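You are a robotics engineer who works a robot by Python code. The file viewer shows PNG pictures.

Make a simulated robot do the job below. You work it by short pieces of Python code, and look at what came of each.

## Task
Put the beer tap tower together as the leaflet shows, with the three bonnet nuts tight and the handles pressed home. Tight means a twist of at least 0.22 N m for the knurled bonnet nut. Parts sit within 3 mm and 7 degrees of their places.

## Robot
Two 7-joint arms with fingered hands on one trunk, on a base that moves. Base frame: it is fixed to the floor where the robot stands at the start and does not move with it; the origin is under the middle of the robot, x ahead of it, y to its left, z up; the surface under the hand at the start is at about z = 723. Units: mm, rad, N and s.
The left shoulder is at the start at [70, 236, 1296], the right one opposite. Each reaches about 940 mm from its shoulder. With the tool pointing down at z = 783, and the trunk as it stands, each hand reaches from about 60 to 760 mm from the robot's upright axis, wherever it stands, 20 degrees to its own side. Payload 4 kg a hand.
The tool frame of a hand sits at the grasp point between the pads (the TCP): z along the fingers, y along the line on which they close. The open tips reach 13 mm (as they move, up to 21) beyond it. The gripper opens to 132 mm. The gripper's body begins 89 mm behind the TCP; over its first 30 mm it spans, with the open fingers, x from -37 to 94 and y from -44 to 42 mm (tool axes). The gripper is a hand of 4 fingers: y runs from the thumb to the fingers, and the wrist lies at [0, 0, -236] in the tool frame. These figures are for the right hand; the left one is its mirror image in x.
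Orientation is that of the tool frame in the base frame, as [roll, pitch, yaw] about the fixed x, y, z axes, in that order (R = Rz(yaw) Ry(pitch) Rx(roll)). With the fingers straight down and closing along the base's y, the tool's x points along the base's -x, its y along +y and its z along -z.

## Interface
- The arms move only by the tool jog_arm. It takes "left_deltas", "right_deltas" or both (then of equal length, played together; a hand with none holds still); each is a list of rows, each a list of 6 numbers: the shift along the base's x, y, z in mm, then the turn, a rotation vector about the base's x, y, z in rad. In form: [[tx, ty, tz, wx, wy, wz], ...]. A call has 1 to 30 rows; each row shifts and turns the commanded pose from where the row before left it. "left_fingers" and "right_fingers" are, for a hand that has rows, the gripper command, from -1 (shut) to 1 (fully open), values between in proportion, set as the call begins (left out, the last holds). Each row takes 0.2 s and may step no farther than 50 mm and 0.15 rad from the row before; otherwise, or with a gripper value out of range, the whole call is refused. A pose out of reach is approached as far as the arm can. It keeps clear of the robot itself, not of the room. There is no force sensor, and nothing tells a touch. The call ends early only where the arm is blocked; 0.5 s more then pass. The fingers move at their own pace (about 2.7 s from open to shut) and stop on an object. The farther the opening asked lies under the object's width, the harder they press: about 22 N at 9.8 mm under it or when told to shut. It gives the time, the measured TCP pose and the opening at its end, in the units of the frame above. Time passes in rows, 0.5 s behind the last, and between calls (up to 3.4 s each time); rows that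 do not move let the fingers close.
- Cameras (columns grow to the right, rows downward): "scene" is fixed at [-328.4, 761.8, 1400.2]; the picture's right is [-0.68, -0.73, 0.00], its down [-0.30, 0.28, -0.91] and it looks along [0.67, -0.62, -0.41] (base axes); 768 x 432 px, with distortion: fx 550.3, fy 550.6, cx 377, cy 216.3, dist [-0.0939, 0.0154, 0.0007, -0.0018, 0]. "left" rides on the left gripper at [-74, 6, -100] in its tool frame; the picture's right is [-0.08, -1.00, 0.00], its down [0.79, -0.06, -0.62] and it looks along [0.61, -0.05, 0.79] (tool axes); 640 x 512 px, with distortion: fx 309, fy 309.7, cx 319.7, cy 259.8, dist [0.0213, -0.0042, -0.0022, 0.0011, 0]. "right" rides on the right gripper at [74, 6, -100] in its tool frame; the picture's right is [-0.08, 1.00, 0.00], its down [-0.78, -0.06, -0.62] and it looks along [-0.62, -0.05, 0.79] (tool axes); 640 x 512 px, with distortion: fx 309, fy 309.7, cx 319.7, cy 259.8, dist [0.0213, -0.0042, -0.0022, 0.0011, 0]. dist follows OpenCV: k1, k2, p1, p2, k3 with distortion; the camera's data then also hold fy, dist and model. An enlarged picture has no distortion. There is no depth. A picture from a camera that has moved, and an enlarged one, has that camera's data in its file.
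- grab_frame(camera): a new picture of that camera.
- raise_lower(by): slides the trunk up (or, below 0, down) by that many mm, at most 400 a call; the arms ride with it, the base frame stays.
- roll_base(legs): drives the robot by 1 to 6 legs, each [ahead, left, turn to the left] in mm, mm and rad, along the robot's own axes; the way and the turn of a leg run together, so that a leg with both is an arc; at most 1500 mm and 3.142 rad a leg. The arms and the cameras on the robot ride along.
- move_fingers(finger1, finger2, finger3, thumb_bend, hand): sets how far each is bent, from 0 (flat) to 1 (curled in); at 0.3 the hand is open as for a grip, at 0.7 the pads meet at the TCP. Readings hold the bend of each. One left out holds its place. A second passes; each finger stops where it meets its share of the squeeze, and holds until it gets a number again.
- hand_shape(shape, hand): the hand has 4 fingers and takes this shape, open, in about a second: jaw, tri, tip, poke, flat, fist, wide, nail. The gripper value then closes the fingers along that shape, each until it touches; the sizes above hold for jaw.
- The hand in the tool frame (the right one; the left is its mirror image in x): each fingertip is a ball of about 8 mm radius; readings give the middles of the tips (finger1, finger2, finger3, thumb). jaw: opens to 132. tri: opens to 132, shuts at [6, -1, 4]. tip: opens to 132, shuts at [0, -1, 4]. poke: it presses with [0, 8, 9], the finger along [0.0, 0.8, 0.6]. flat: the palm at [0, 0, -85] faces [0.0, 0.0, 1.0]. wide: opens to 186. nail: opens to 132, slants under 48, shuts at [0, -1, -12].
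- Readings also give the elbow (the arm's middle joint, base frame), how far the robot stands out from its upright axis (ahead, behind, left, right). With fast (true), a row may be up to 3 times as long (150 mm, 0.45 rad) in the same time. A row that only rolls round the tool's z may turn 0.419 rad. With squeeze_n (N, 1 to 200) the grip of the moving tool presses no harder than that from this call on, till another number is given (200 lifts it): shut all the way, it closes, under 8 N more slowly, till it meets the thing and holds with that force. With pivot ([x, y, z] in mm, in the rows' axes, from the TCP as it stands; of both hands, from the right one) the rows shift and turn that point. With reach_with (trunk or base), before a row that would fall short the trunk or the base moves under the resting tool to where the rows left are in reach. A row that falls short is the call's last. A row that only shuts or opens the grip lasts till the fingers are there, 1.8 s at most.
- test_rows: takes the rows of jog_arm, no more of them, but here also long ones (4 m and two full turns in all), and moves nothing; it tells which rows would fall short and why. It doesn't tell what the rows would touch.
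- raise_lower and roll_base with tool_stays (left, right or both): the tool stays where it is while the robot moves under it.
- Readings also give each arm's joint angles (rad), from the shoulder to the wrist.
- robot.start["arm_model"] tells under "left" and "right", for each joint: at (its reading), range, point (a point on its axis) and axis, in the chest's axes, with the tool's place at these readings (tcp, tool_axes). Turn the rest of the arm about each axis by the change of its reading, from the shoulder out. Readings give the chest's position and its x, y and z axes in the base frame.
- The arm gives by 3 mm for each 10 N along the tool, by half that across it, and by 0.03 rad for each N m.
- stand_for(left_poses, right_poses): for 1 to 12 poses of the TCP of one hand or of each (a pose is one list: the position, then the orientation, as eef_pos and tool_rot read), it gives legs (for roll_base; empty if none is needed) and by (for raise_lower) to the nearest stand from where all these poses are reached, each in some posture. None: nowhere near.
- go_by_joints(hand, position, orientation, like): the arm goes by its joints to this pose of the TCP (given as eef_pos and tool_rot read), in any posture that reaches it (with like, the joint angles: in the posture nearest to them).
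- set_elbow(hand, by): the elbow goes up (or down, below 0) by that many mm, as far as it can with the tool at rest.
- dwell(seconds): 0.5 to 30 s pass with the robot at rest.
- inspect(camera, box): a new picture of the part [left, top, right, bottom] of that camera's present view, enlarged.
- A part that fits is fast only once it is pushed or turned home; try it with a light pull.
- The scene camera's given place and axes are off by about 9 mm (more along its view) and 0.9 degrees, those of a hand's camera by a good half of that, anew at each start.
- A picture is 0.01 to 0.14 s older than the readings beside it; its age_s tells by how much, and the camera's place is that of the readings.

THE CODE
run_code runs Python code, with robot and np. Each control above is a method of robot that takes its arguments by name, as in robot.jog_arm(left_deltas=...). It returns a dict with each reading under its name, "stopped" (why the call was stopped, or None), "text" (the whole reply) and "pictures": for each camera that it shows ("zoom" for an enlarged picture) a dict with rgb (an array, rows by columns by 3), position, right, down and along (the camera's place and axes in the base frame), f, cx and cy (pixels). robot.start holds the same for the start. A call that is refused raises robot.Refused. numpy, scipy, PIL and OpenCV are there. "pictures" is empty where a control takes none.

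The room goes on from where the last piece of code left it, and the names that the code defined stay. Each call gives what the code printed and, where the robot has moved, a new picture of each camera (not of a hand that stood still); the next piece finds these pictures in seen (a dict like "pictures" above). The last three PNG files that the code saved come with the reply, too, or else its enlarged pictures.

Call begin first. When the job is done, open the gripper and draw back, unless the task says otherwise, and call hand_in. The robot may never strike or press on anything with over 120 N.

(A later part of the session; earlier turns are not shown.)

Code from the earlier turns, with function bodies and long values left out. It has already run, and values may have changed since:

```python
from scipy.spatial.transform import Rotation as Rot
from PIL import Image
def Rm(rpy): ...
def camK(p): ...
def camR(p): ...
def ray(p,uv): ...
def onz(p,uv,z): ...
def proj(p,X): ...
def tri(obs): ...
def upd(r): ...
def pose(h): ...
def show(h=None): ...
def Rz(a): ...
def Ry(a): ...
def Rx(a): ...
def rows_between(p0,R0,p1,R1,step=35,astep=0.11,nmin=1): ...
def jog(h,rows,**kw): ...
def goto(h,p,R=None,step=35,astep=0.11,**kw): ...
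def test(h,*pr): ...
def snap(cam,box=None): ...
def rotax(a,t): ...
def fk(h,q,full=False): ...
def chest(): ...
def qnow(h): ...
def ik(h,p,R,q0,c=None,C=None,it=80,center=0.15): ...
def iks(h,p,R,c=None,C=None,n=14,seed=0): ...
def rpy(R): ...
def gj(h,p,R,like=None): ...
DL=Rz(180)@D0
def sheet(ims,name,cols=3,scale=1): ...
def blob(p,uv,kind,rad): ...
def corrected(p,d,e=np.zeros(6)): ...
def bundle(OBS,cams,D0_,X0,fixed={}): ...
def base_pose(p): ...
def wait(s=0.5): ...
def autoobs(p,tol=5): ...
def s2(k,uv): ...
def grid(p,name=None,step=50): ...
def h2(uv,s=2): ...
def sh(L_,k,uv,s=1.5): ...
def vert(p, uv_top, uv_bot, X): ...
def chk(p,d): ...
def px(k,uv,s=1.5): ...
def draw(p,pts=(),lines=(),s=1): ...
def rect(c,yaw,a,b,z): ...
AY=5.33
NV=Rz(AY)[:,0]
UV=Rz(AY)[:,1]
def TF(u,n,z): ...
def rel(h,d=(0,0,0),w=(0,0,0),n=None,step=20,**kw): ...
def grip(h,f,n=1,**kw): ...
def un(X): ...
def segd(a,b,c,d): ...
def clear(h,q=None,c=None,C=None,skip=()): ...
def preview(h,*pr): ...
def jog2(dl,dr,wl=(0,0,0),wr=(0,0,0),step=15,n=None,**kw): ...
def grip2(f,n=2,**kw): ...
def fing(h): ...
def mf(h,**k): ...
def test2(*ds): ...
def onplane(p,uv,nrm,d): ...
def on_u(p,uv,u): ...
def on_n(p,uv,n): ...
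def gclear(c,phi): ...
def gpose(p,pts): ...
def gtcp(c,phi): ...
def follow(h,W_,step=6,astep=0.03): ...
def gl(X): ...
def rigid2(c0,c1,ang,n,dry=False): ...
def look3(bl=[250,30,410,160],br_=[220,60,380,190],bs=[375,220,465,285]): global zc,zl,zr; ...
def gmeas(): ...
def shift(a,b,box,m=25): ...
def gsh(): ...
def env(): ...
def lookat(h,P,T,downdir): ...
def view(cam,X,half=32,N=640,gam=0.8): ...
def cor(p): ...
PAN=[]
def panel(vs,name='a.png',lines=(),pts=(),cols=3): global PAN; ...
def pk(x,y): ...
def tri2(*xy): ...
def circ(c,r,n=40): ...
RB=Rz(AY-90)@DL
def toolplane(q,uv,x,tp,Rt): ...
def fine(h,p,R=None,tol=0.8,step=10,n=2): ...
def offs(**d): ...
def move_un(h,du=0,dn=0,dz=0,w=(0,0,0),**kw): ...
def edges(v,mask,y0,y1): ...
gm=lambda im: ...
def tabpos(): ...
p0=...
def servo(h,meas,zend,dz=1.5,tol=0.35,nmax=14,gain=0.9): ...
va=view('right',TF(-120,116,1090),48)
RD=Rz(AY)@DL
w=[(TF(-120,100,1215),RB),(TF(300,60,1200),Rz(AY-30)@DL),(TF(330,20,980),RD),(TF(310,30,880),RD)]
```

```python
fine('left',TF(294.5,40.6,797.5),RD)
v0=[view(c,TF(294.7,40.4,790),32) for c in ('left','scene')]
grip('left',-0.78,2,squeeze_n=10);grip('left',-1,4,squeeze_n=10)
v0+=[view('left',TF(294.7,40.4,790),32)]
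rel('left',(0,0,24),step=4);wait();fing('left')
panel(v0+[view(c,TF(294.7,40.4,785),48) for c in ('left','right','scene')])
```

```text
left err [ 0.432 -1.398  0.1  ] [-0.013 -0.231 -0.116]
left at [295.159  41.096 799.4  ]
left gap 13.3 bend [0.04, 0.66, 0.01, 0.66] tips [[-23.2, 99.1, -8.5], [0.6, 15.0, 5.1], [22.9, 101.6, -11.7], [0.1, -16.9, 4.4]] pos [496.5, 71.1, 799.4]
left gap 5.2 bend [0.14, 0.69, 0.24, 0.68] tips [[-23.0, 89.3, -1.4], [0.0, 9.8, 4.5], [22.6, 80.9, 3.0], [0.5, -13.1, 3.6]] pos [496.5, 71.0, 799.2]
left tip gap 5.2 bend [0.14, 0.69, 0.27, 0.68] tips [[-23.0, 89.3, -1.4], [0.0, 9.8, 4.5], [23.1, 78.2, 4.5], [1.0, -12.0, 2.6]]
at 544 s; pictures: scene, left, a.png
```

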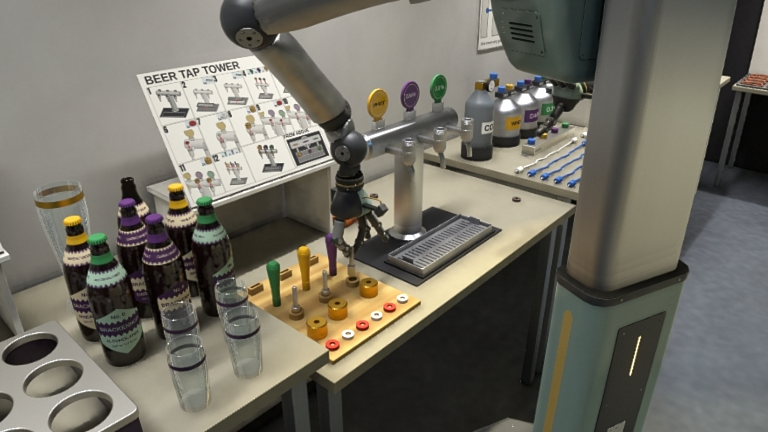

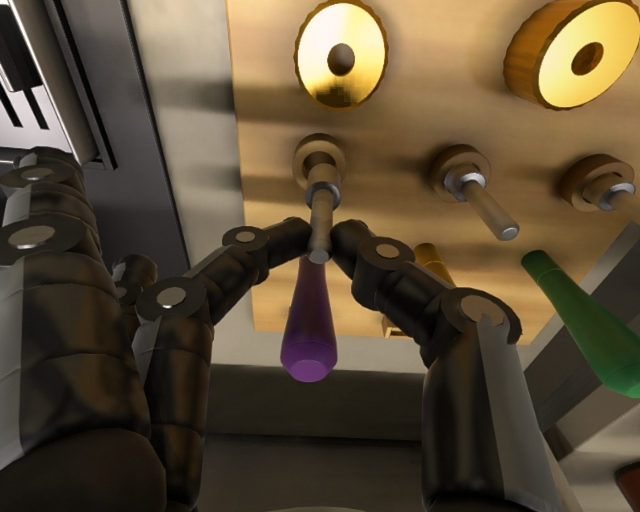

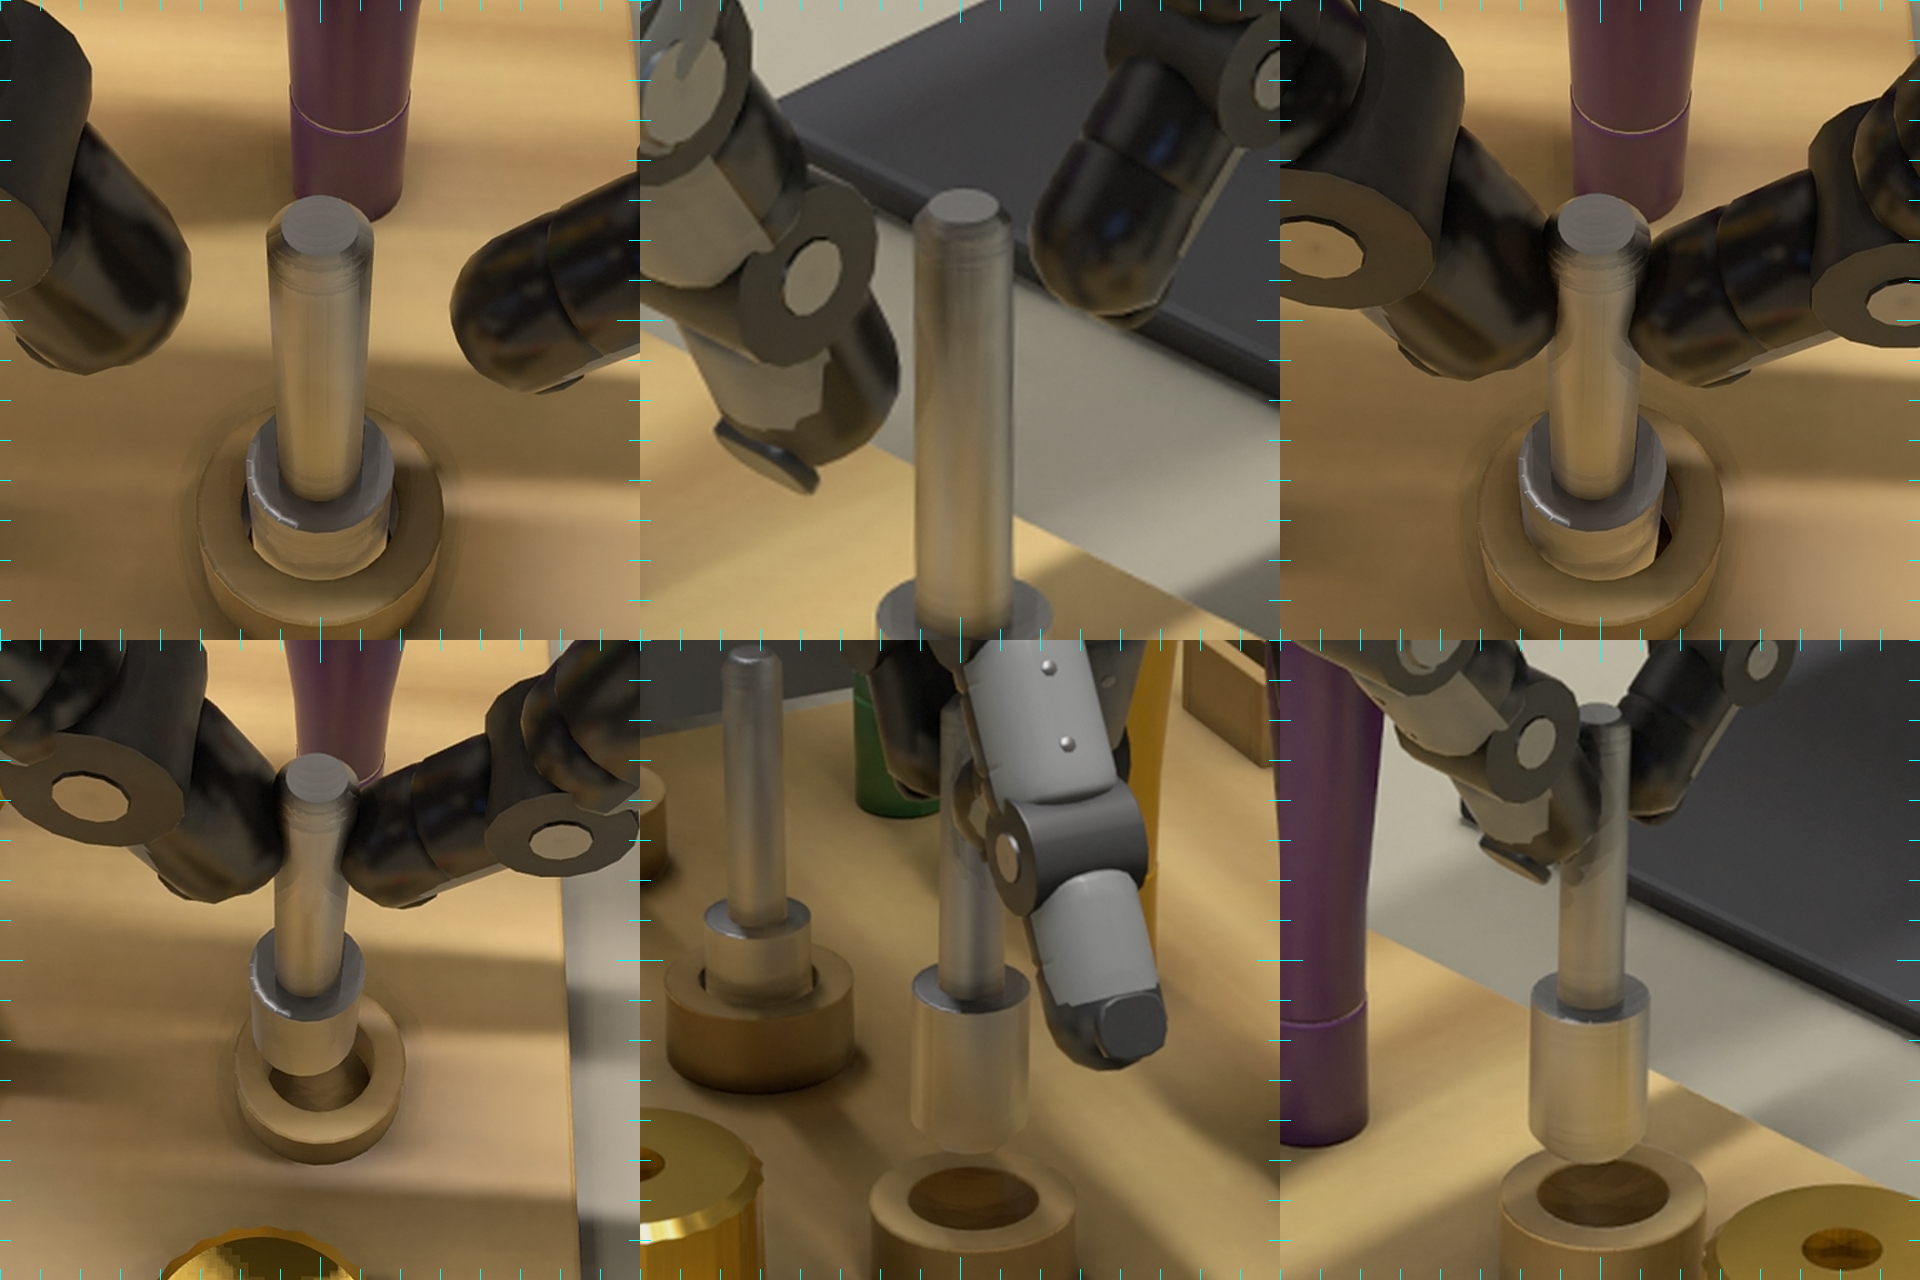

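```python
RDl=Rot.from_rotvec(np.radians(-1.7)*NV).as_matrix()@RD
def to_tap(u,z,R,zc=1150):
    w=[(TF(max(300,un(pose('left')[0])[0]-60),0,920),R),(TF(300,0,zc),R),(TF(u,15,zc),R),(TF(u,21,z),R)]
    if preview('left',*w):
        for a in w: goto('left',*a,step=25)
    wait();fing('left');print(un(pose('left')[0]))
rel('left',(0,0,50),step=12)
to_tap(119,1116,RDl)
panel([view(c,TF(120,21,1055),32) for c in ('left','right','scene')])
```

```text
left preview worst (70, 'palm', 'badgeL') q [ 2.014  0.609 -2.09   2.274 -1.122  0.105  2.009] left hand would fall short: row 2, 3 (row 2: joint 4, 5 at its end (1 is at the shoulder); short by 70.0 mm and 0.0 rad; another posture of the arm reaches the last pose; with reach_with the robot looks for a place from which the rows are in reach)
left tip gap 5.2 bend [0.14, 0.69, 0.27, 0.68] tips [[-23.0, 89.3, -1.4], [0.0, 9.8, 4.5], [23.1, 78.2, 4.5], [1.0, -12.0, 2.6]]
[293.251  40.014 871.5  ]
at 546 s; pictures: scene, left, a.png
```

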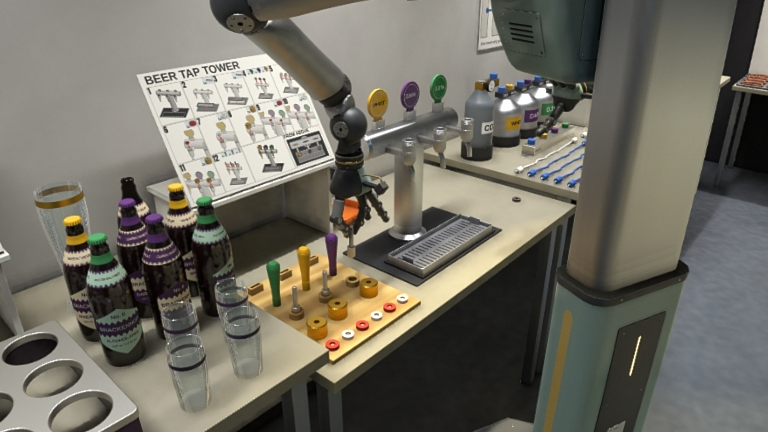

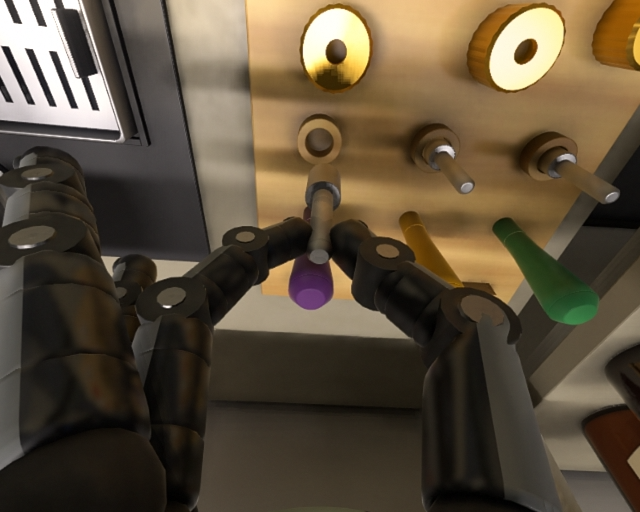

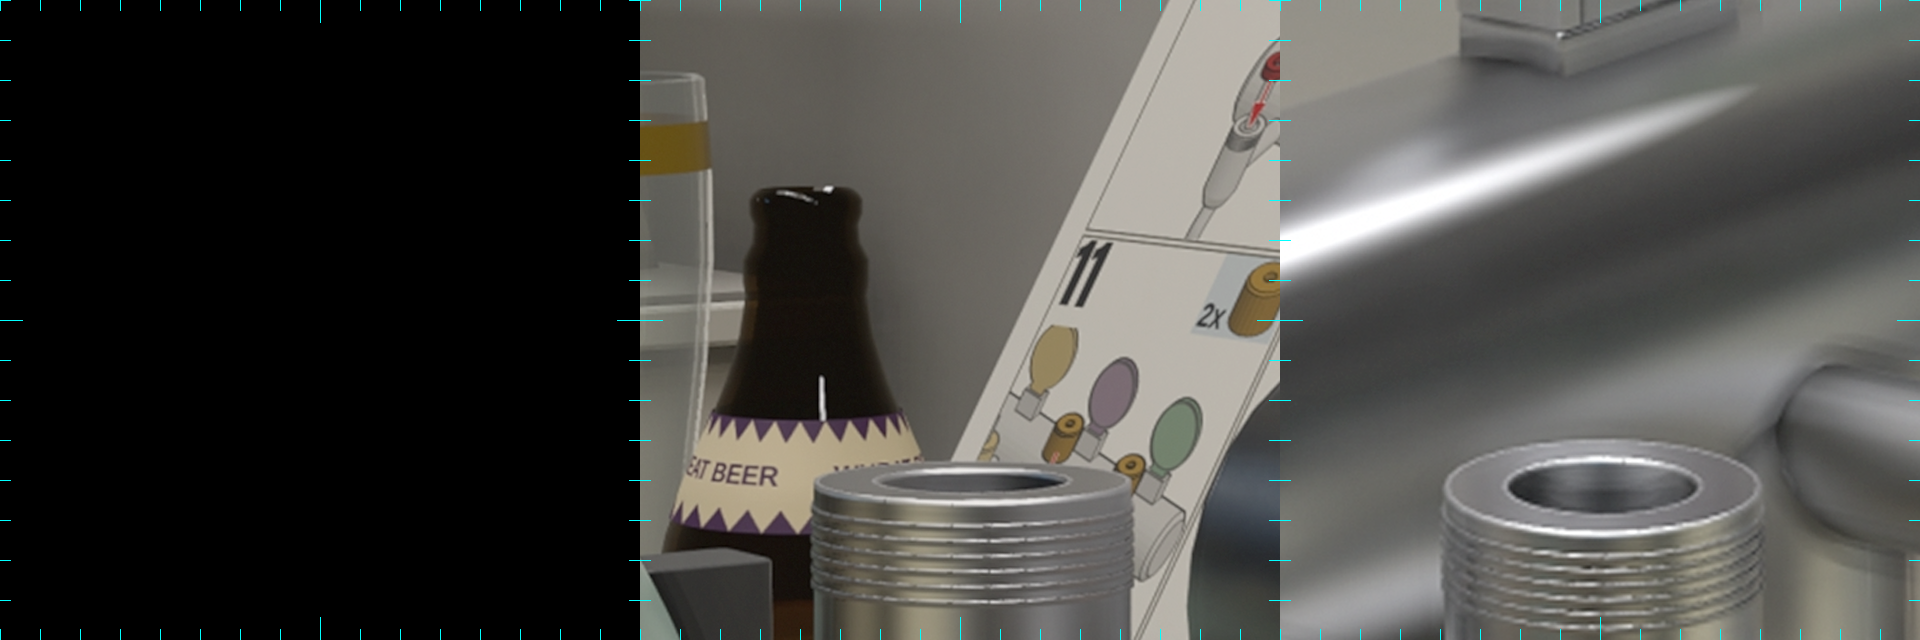

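```python
def to_tap(u,z,R,zc=1135):
    w=[(TF(330,65,930),R),(TF(325,70,zc),R),(TF(180,35,zc),R),(TF(u,21,zc),R),(TF(u,21,z),R)]
    ok=preview('left',*w)
    if ok: follow('left',w,step=22,astep=0.1)
    wait();fing('left');print(un(pose('left')[0]));return ok
to_tap(119,1116,RDl)
panel([view(c,TF(120,21,1055),32) for c in ('left','right','scene')])
```

```text
left preview worst (70, 'palm', 'badgeL') q [ 2.008  0.612 -2.081  2.274 -1.129  0.103  2.008] ok
err [-0.555  1.864 -0.6  ]
left tip gap 5.2 bend [0.14, 0.69, 0.27, 0.68] tips [[-23.0, 89.3, -1.4], [0.0, 9.8, 4.5], [23.1, 78.2, 4.5], [1.0, -12.0, 2.6]]
[ 119.784   20.817 1116.1  ]
at 552 s; pictures: scene, left, a.png
```

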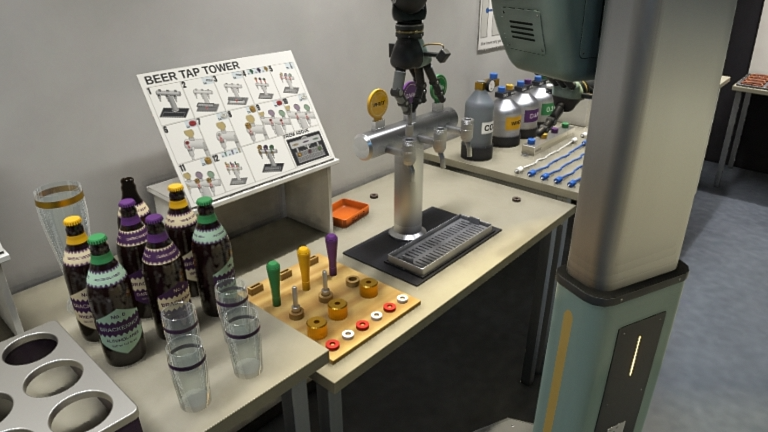

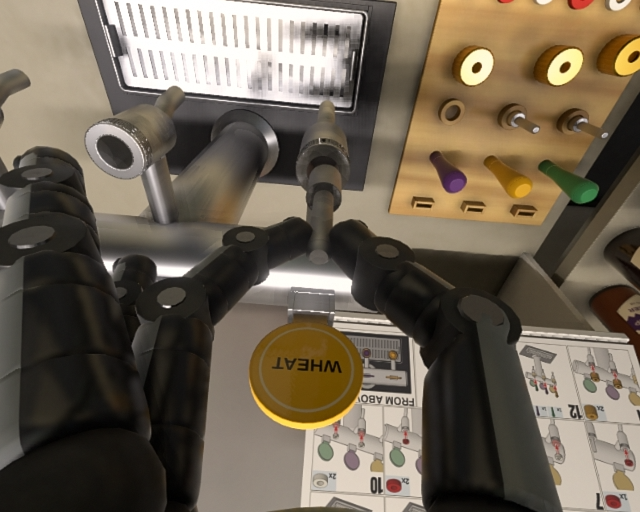

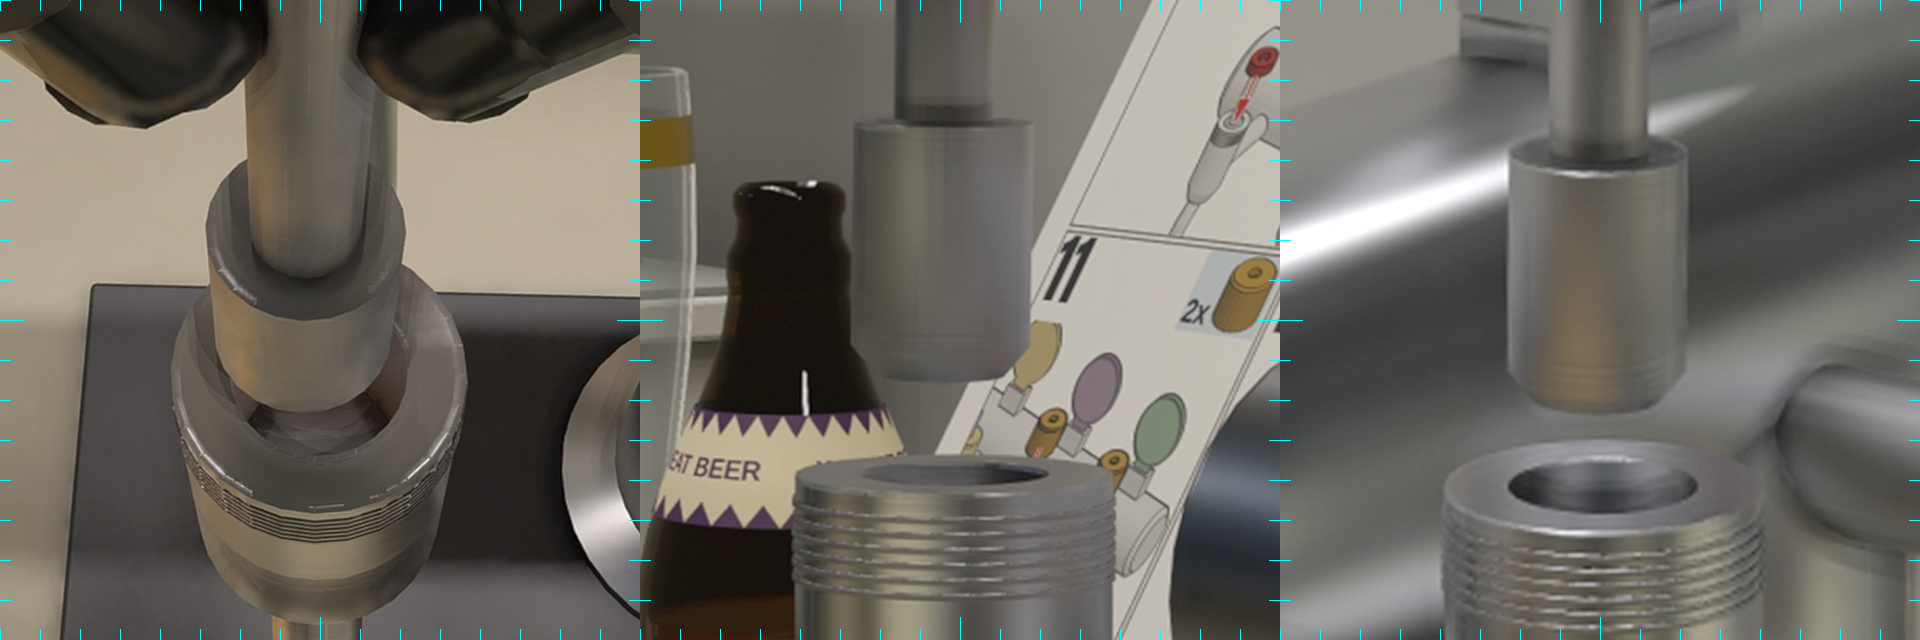

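```python
print(pose('left'), un(pose('left')[0]))
```

```text
(array([ 492.6, -105.4, 1116.1]), array([[ 0.996,  0.092,  0.001],
       [ 0.092, -0.995, -0.028],
       [-0.002,  0.028, -1.   ]])) [ 119.784   20.817 1116.1  ]
at 552 s; pictures: none, as the robot has not moved
```

```python
move_un('left',-1.2,0.4,-2,n=1); move_un('left',0,0,-4,n=2); wait()
print(un(pose('left')[0]))
X=TF(120,21,1048)
panel([view('left',X),view('right',X),view('scene',X)])
```

```text
[ 118.455   19.99  1110.6  ]
at 554 s; pictures: scene, left, a.png
```

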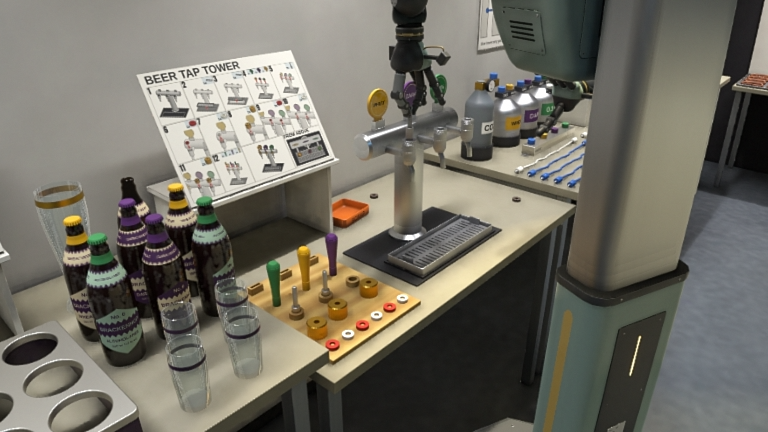

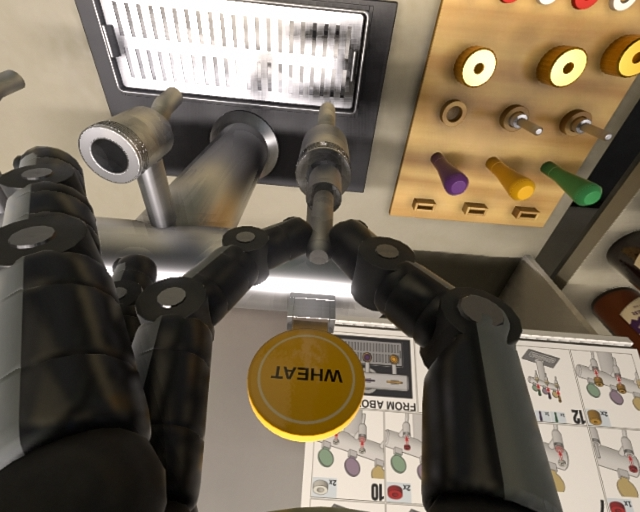

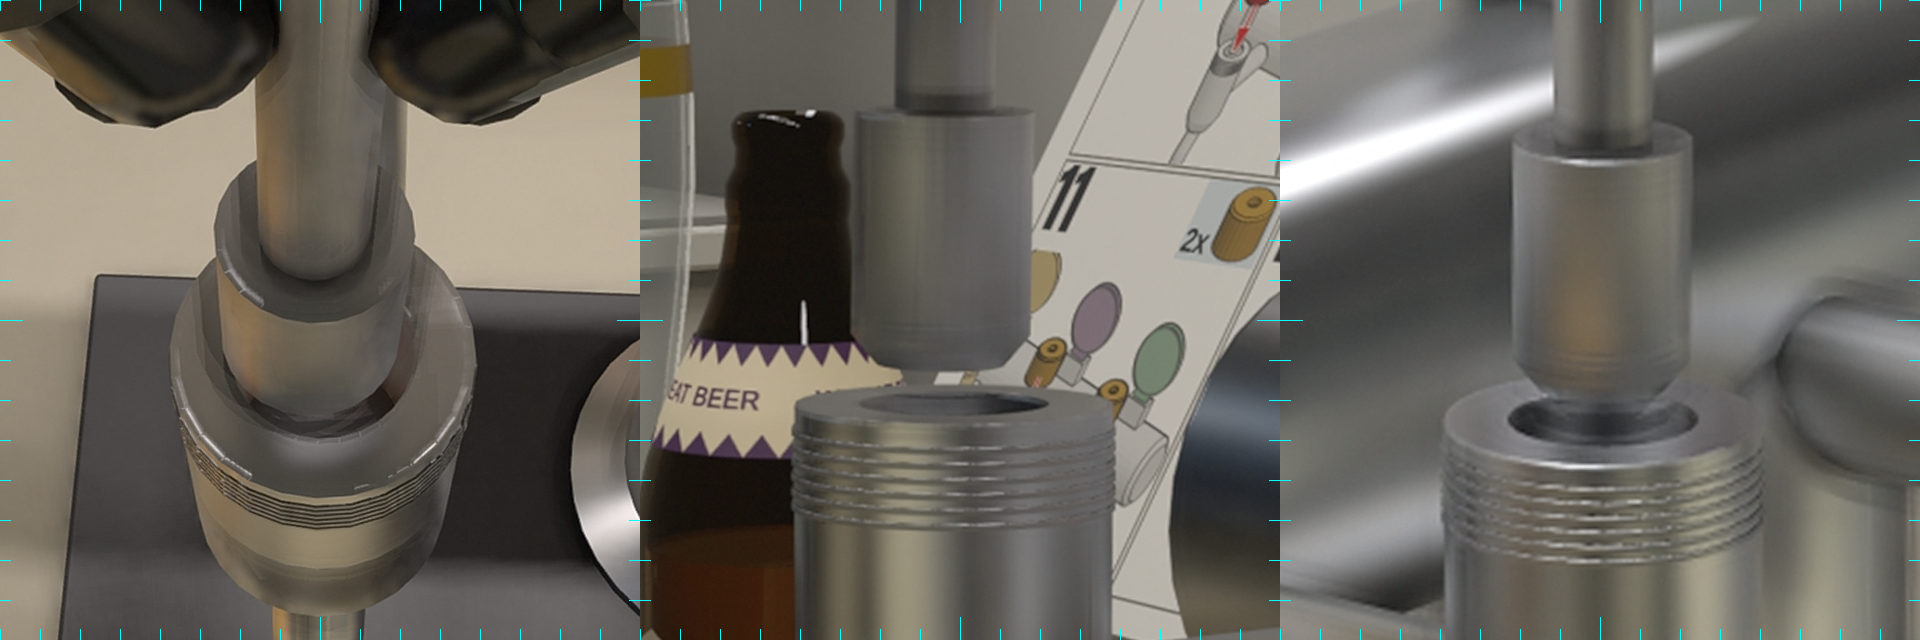

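```python
s=offs(left=-12,right=-12.5,scene=-1.5)
for v in PAN[0]: print(v['cam'],v['right']@UV,v['right']@NV)
move_un('left',-s[0],-s[1],0,n=1); wait()
print(un(pose('left')[0]))
X=TF(120,21,1048)
panel([view('left',X),view('right',X),view('scene',X)])
```

```text
offset u,n [ 1.174 -0.739] res [-0.005  0.004  0.004]
left -0.9990776200553413 0.042940762738391126
right -0.5249683324058921 0.8511217597799837
scene -0.6185756993877612 -0.7857252090438118
[ 118.615   21.511 1111.1  ]
at 555 s; pictures: scene, a.png
```

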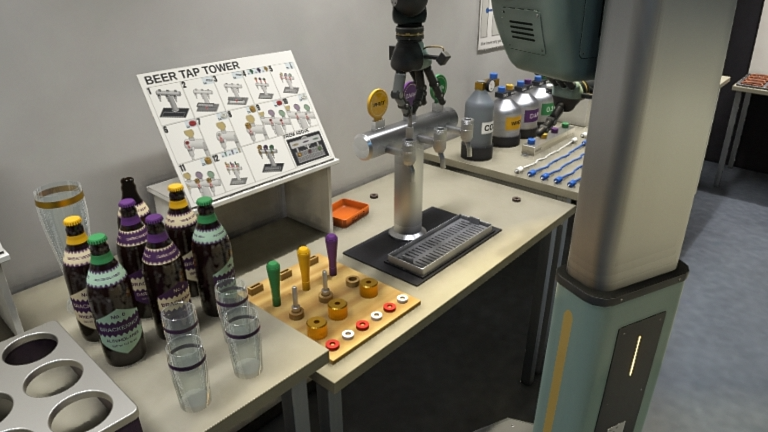

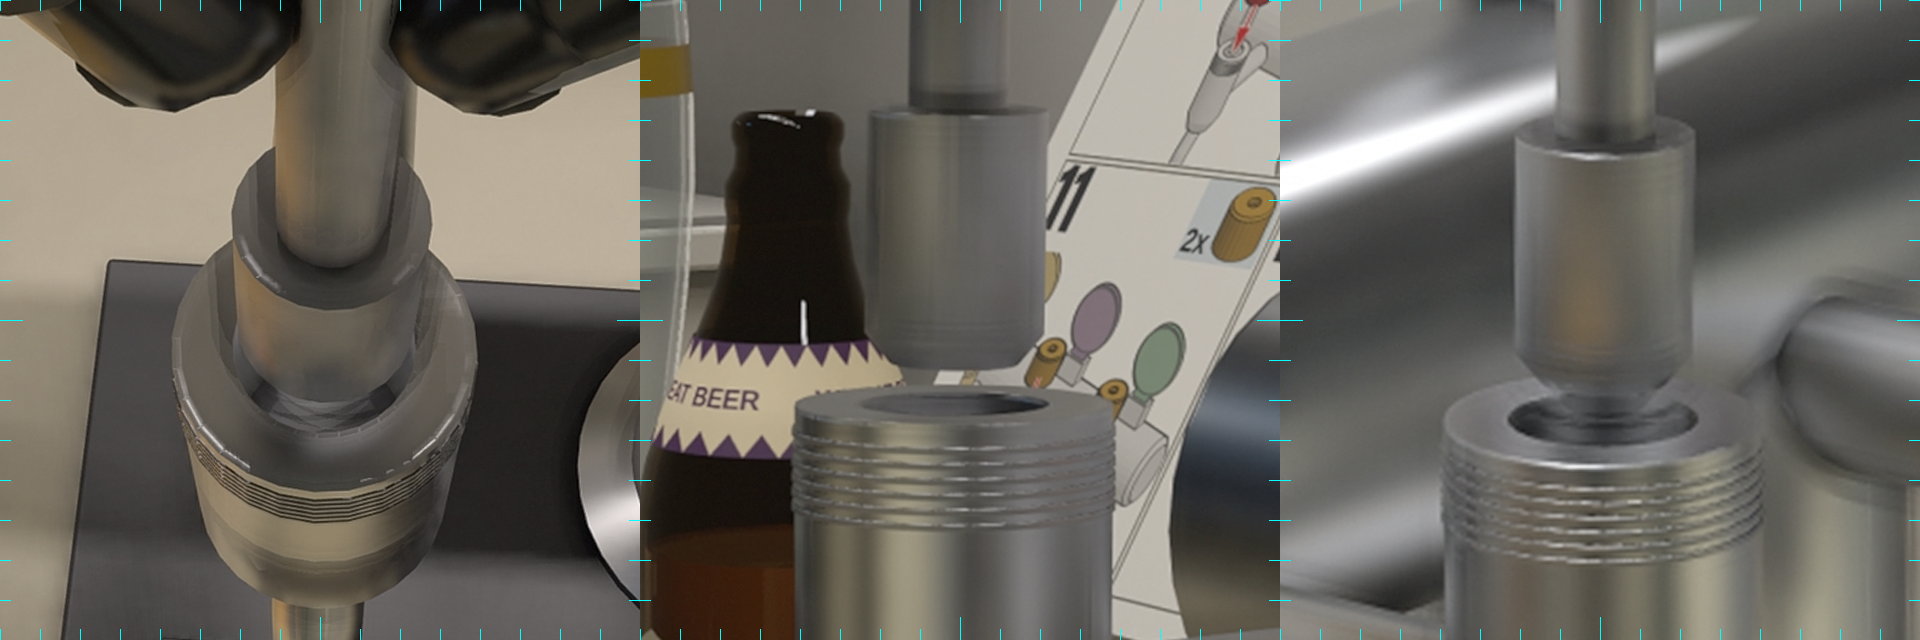

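```python
move_un('left',0,0,-14,n=10); wait()
print(un(pose('left')[0])); fing('left')
panel([view('left',X),view('right',X),view('scene',X)])
```

```text
[ 118.17    21.972 1096.6  ]
left tip gap 5.2 bend [0.14, 0.69, 0.27, 0.68] tips [[-23.0, 89.3, -1.4], [0.0, 9.8, 4.5], [23.1, 78.2, 4.5], [1.0, -12.0, 2.6]]
at 558 s; pictures: scene, left, a.png
```

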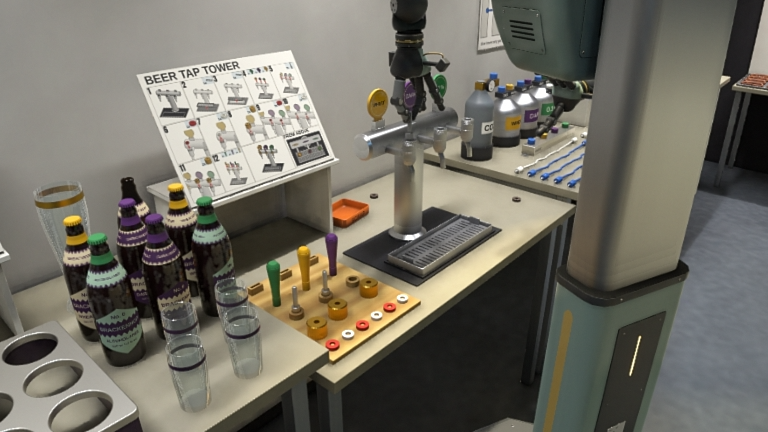

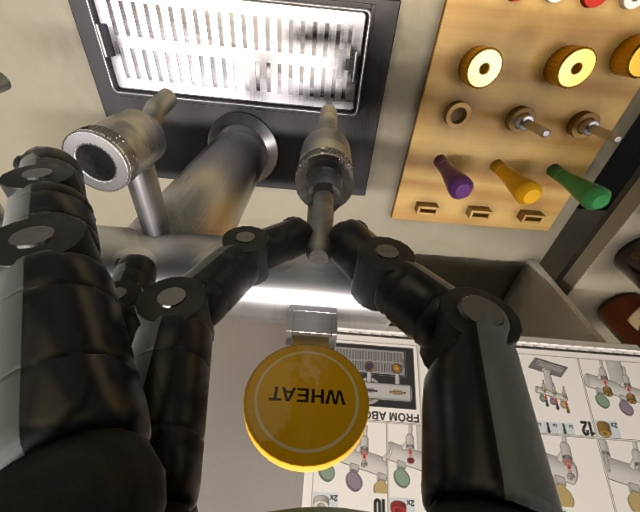

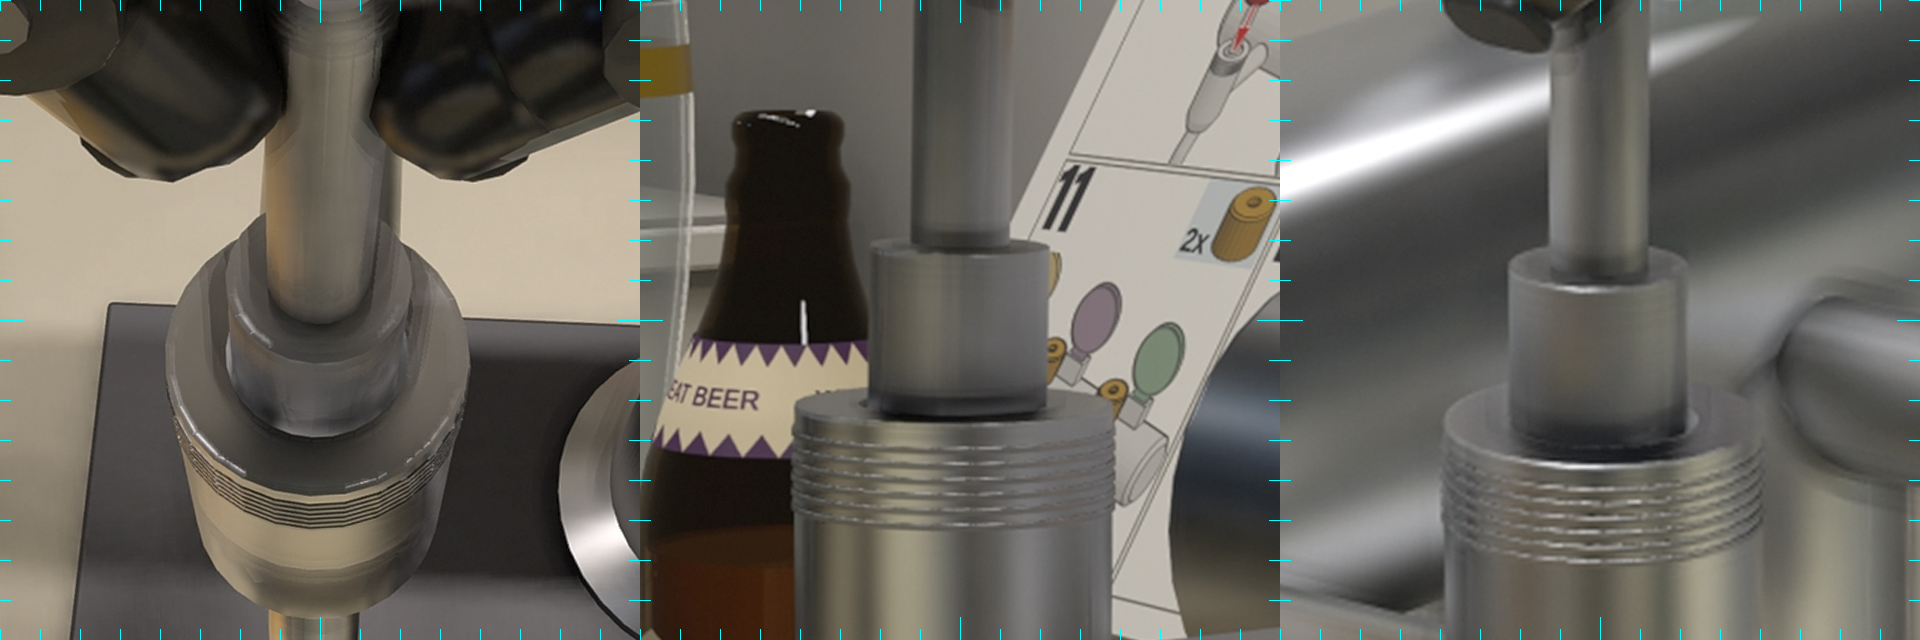

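```python
move_un('left',0,-0.6,-15,n=10); wait()
print(un(pose('left')[0])); fing('left')
panel([view('left',X),view('right',X),view('scene',X)])
```

```text
[ 117.096   20.566 1079.9  ]
left tip gap 5.2 bend [0.14, 0.69, 0.27, 0.68] tips [[-23.0, 89.3, -1.4], [0.0, 9.8, 4.5], [23.1, 78.2, 4.5], [1.0, -12.0, 2.6]]
at 561 s; pictures: scene, left, a.png
```

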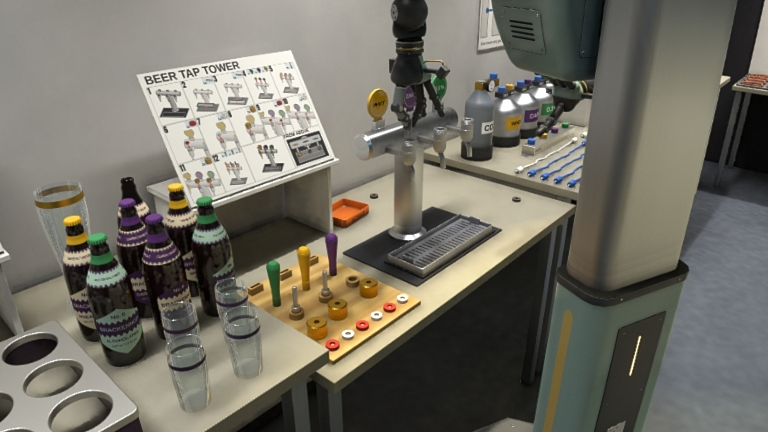

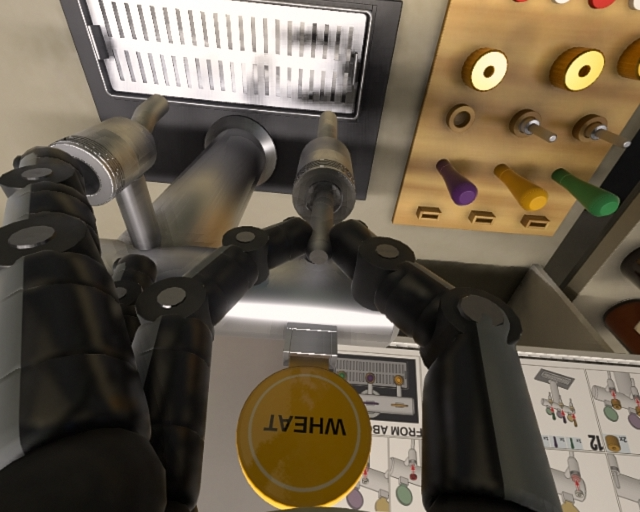

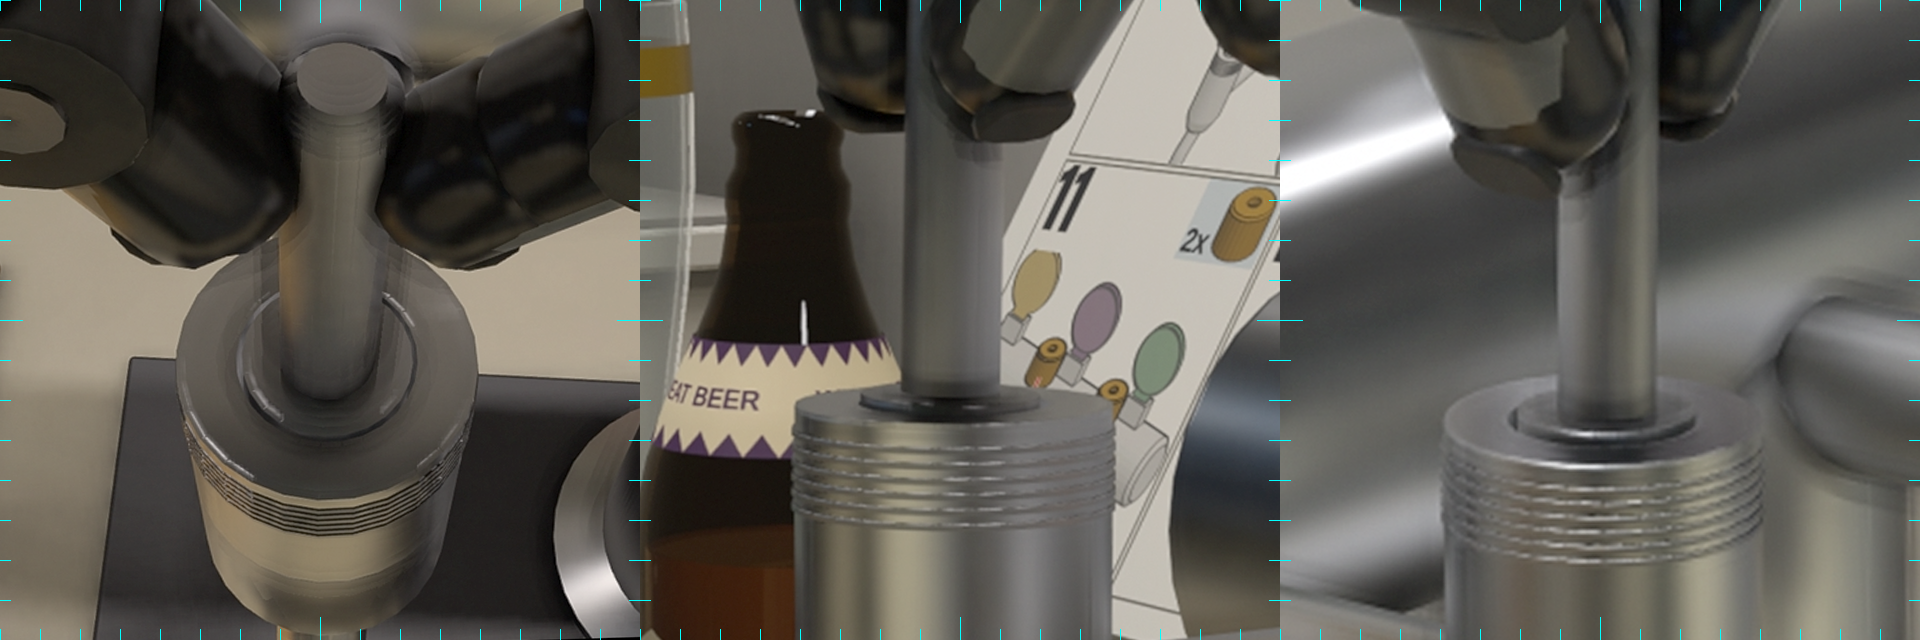

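```python
move_un('left',0,0,-3,n=3); wait()
print(un(pose('left')[0])); fing('left')
X2=TF(120,21,1060)
panel([view('left',X),view('right',X2),view('scene',X2)])
```

```text
[ 118.337   20.18  1079.1  ]
left tip gap 5.5 bend [0.14, 0.69, 0.27, 0.68] tips [[-23.0, 89.3, -1.4], [0.0, 9.8, 4.5], [23.1, 78.2, 4.5], [1.0, -12.0, 2.6]]
at 562 s; pictures: scene, a.png
```

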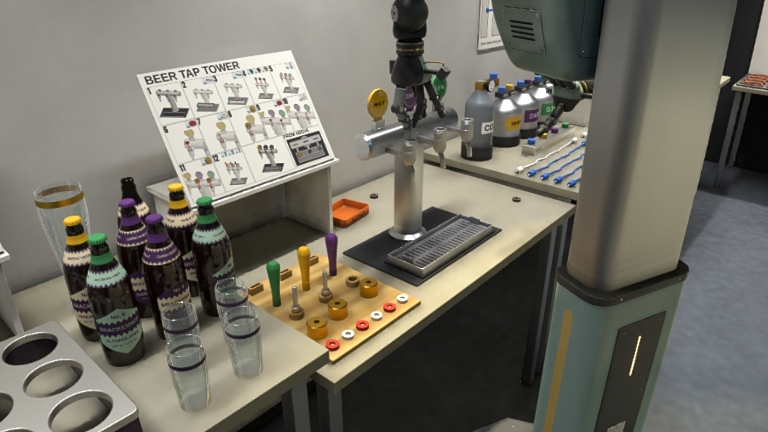

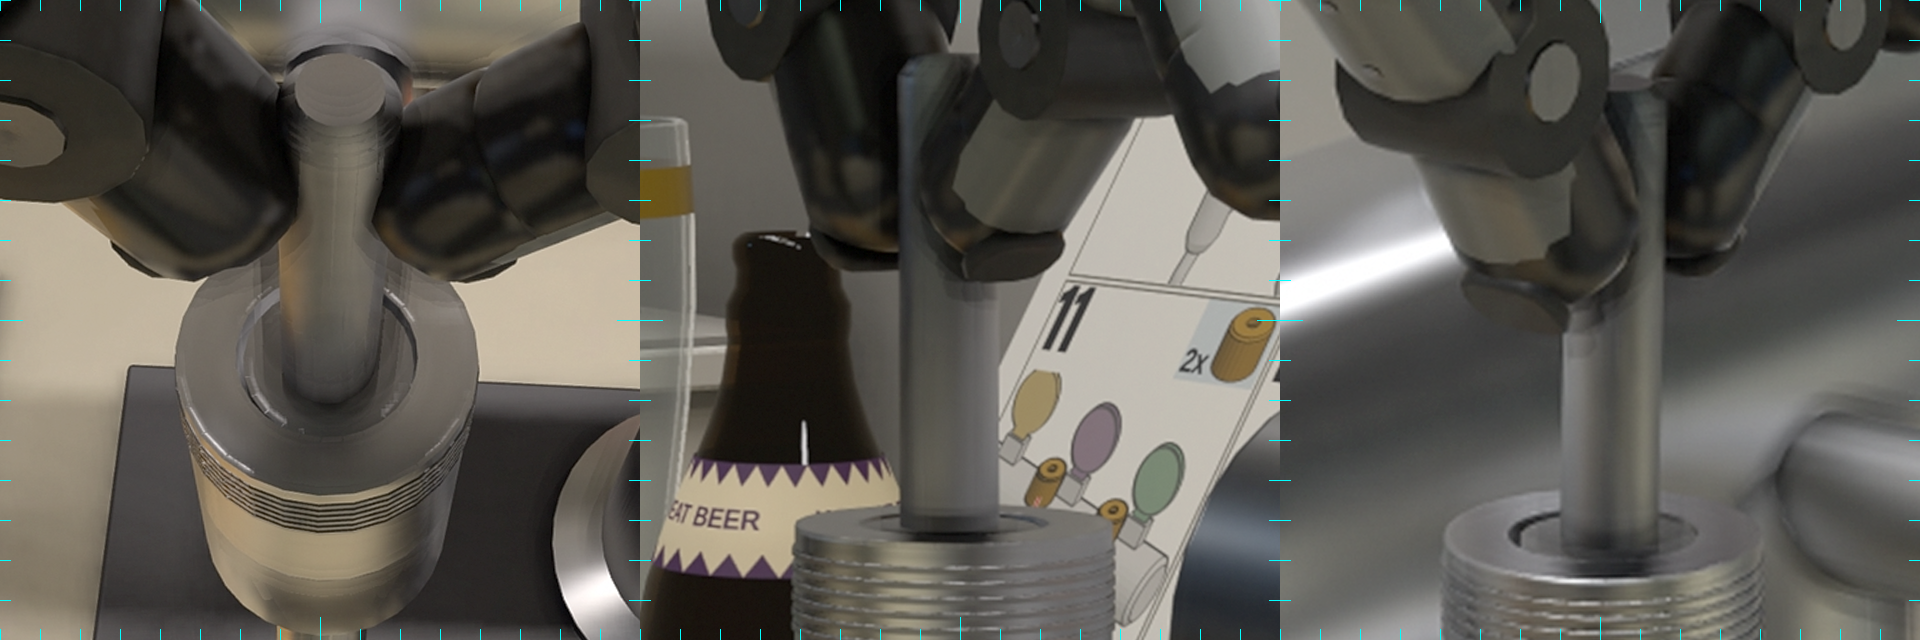

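```python
move_un('left',0,0,1,n=1)
grip('left',-0.8,2);grip('left',-0.6,2)
move_un('left',0,0,50,n=4); wait()
print(un(pose('left')[0]))
panel([view('left',X),view('right',X2),view('scene',X2)])
```

```text
left gap 11.3 bend [0.08, 0.66, 0.14, 0.66] tips [[-23.0, 94.9, -4.7], [-0.1, 14.4, 6.5], [22.5, 90.8, -3.0], [-0.1, -16.6, 2.5]] pos [492.0, -108.1, 1081.0]
left gap 25.9 bend [0.03, 0.62, 0.03, 0.62] tips [[-23.6, 100.5, -10.7], [0.4, 20.6, 5.1], [23.1, 100.0, -9.8], [0.0, -23.5, 4.1]] pos [492.0, -108.1, 1081.0]
[ 118.265   19.872 1129.   ]
at 568 s; pictures: scene, left, a.png
```

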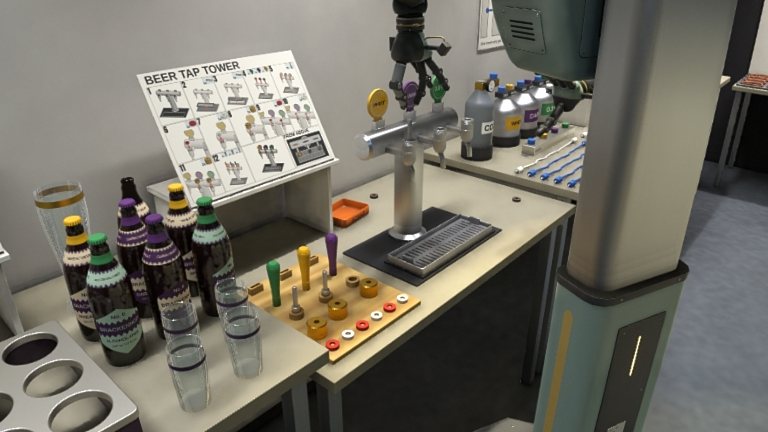

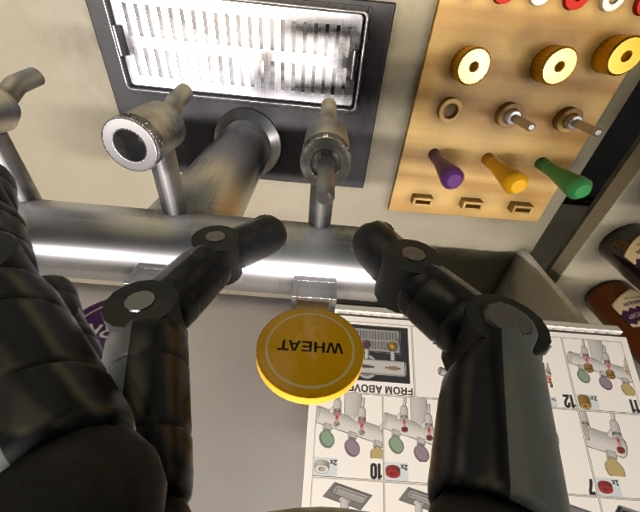

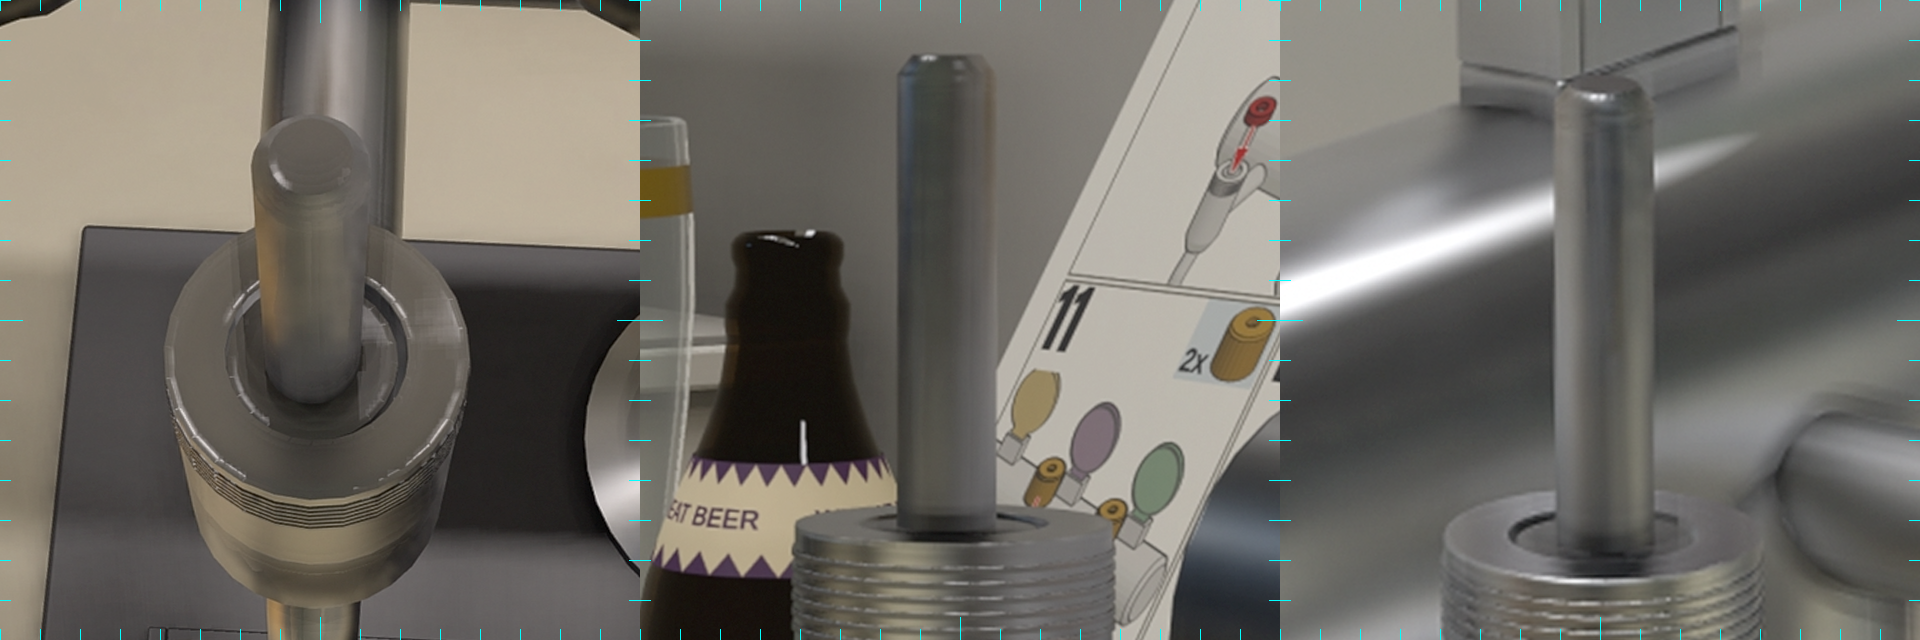

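```python
def to_board(u,n,z,R,zc=1135):
    u0,n0,z0=un(pose('left')[0]);R0=pose('left')[1]
    w=[(TF(u0,n0,max(zc,z0)),R0),(TF(180,35,zc),R),(TF(325,70,zc),R),(TF(330,65,930),R),(TF(u,n,max(z,880)),R),(TF(u,n,z),R)]
    ok=preview('left',*w)
    if ok: follow('left',w,step=30,astep=0.1)
    wait();print(un(pose('left')[0]));return ok
to_board(379.8,40.3,835,RD)
Xl=TF(379.8,40.3,795)
panel([view('left',Xl,40),view('right',Xl,40),view('scene',Xl,40)])
```

```text
left preview worst (82, 'palm', 'badgeL') q [ 1.02   1.243 -1.937  1.871 -0.735 -0.399  0.896] ok
err [ 1.755 -0.901  1.3  ]
[378.839  41.973 836.3  ]
at 573 s; pictures: scene, left, a.png
```

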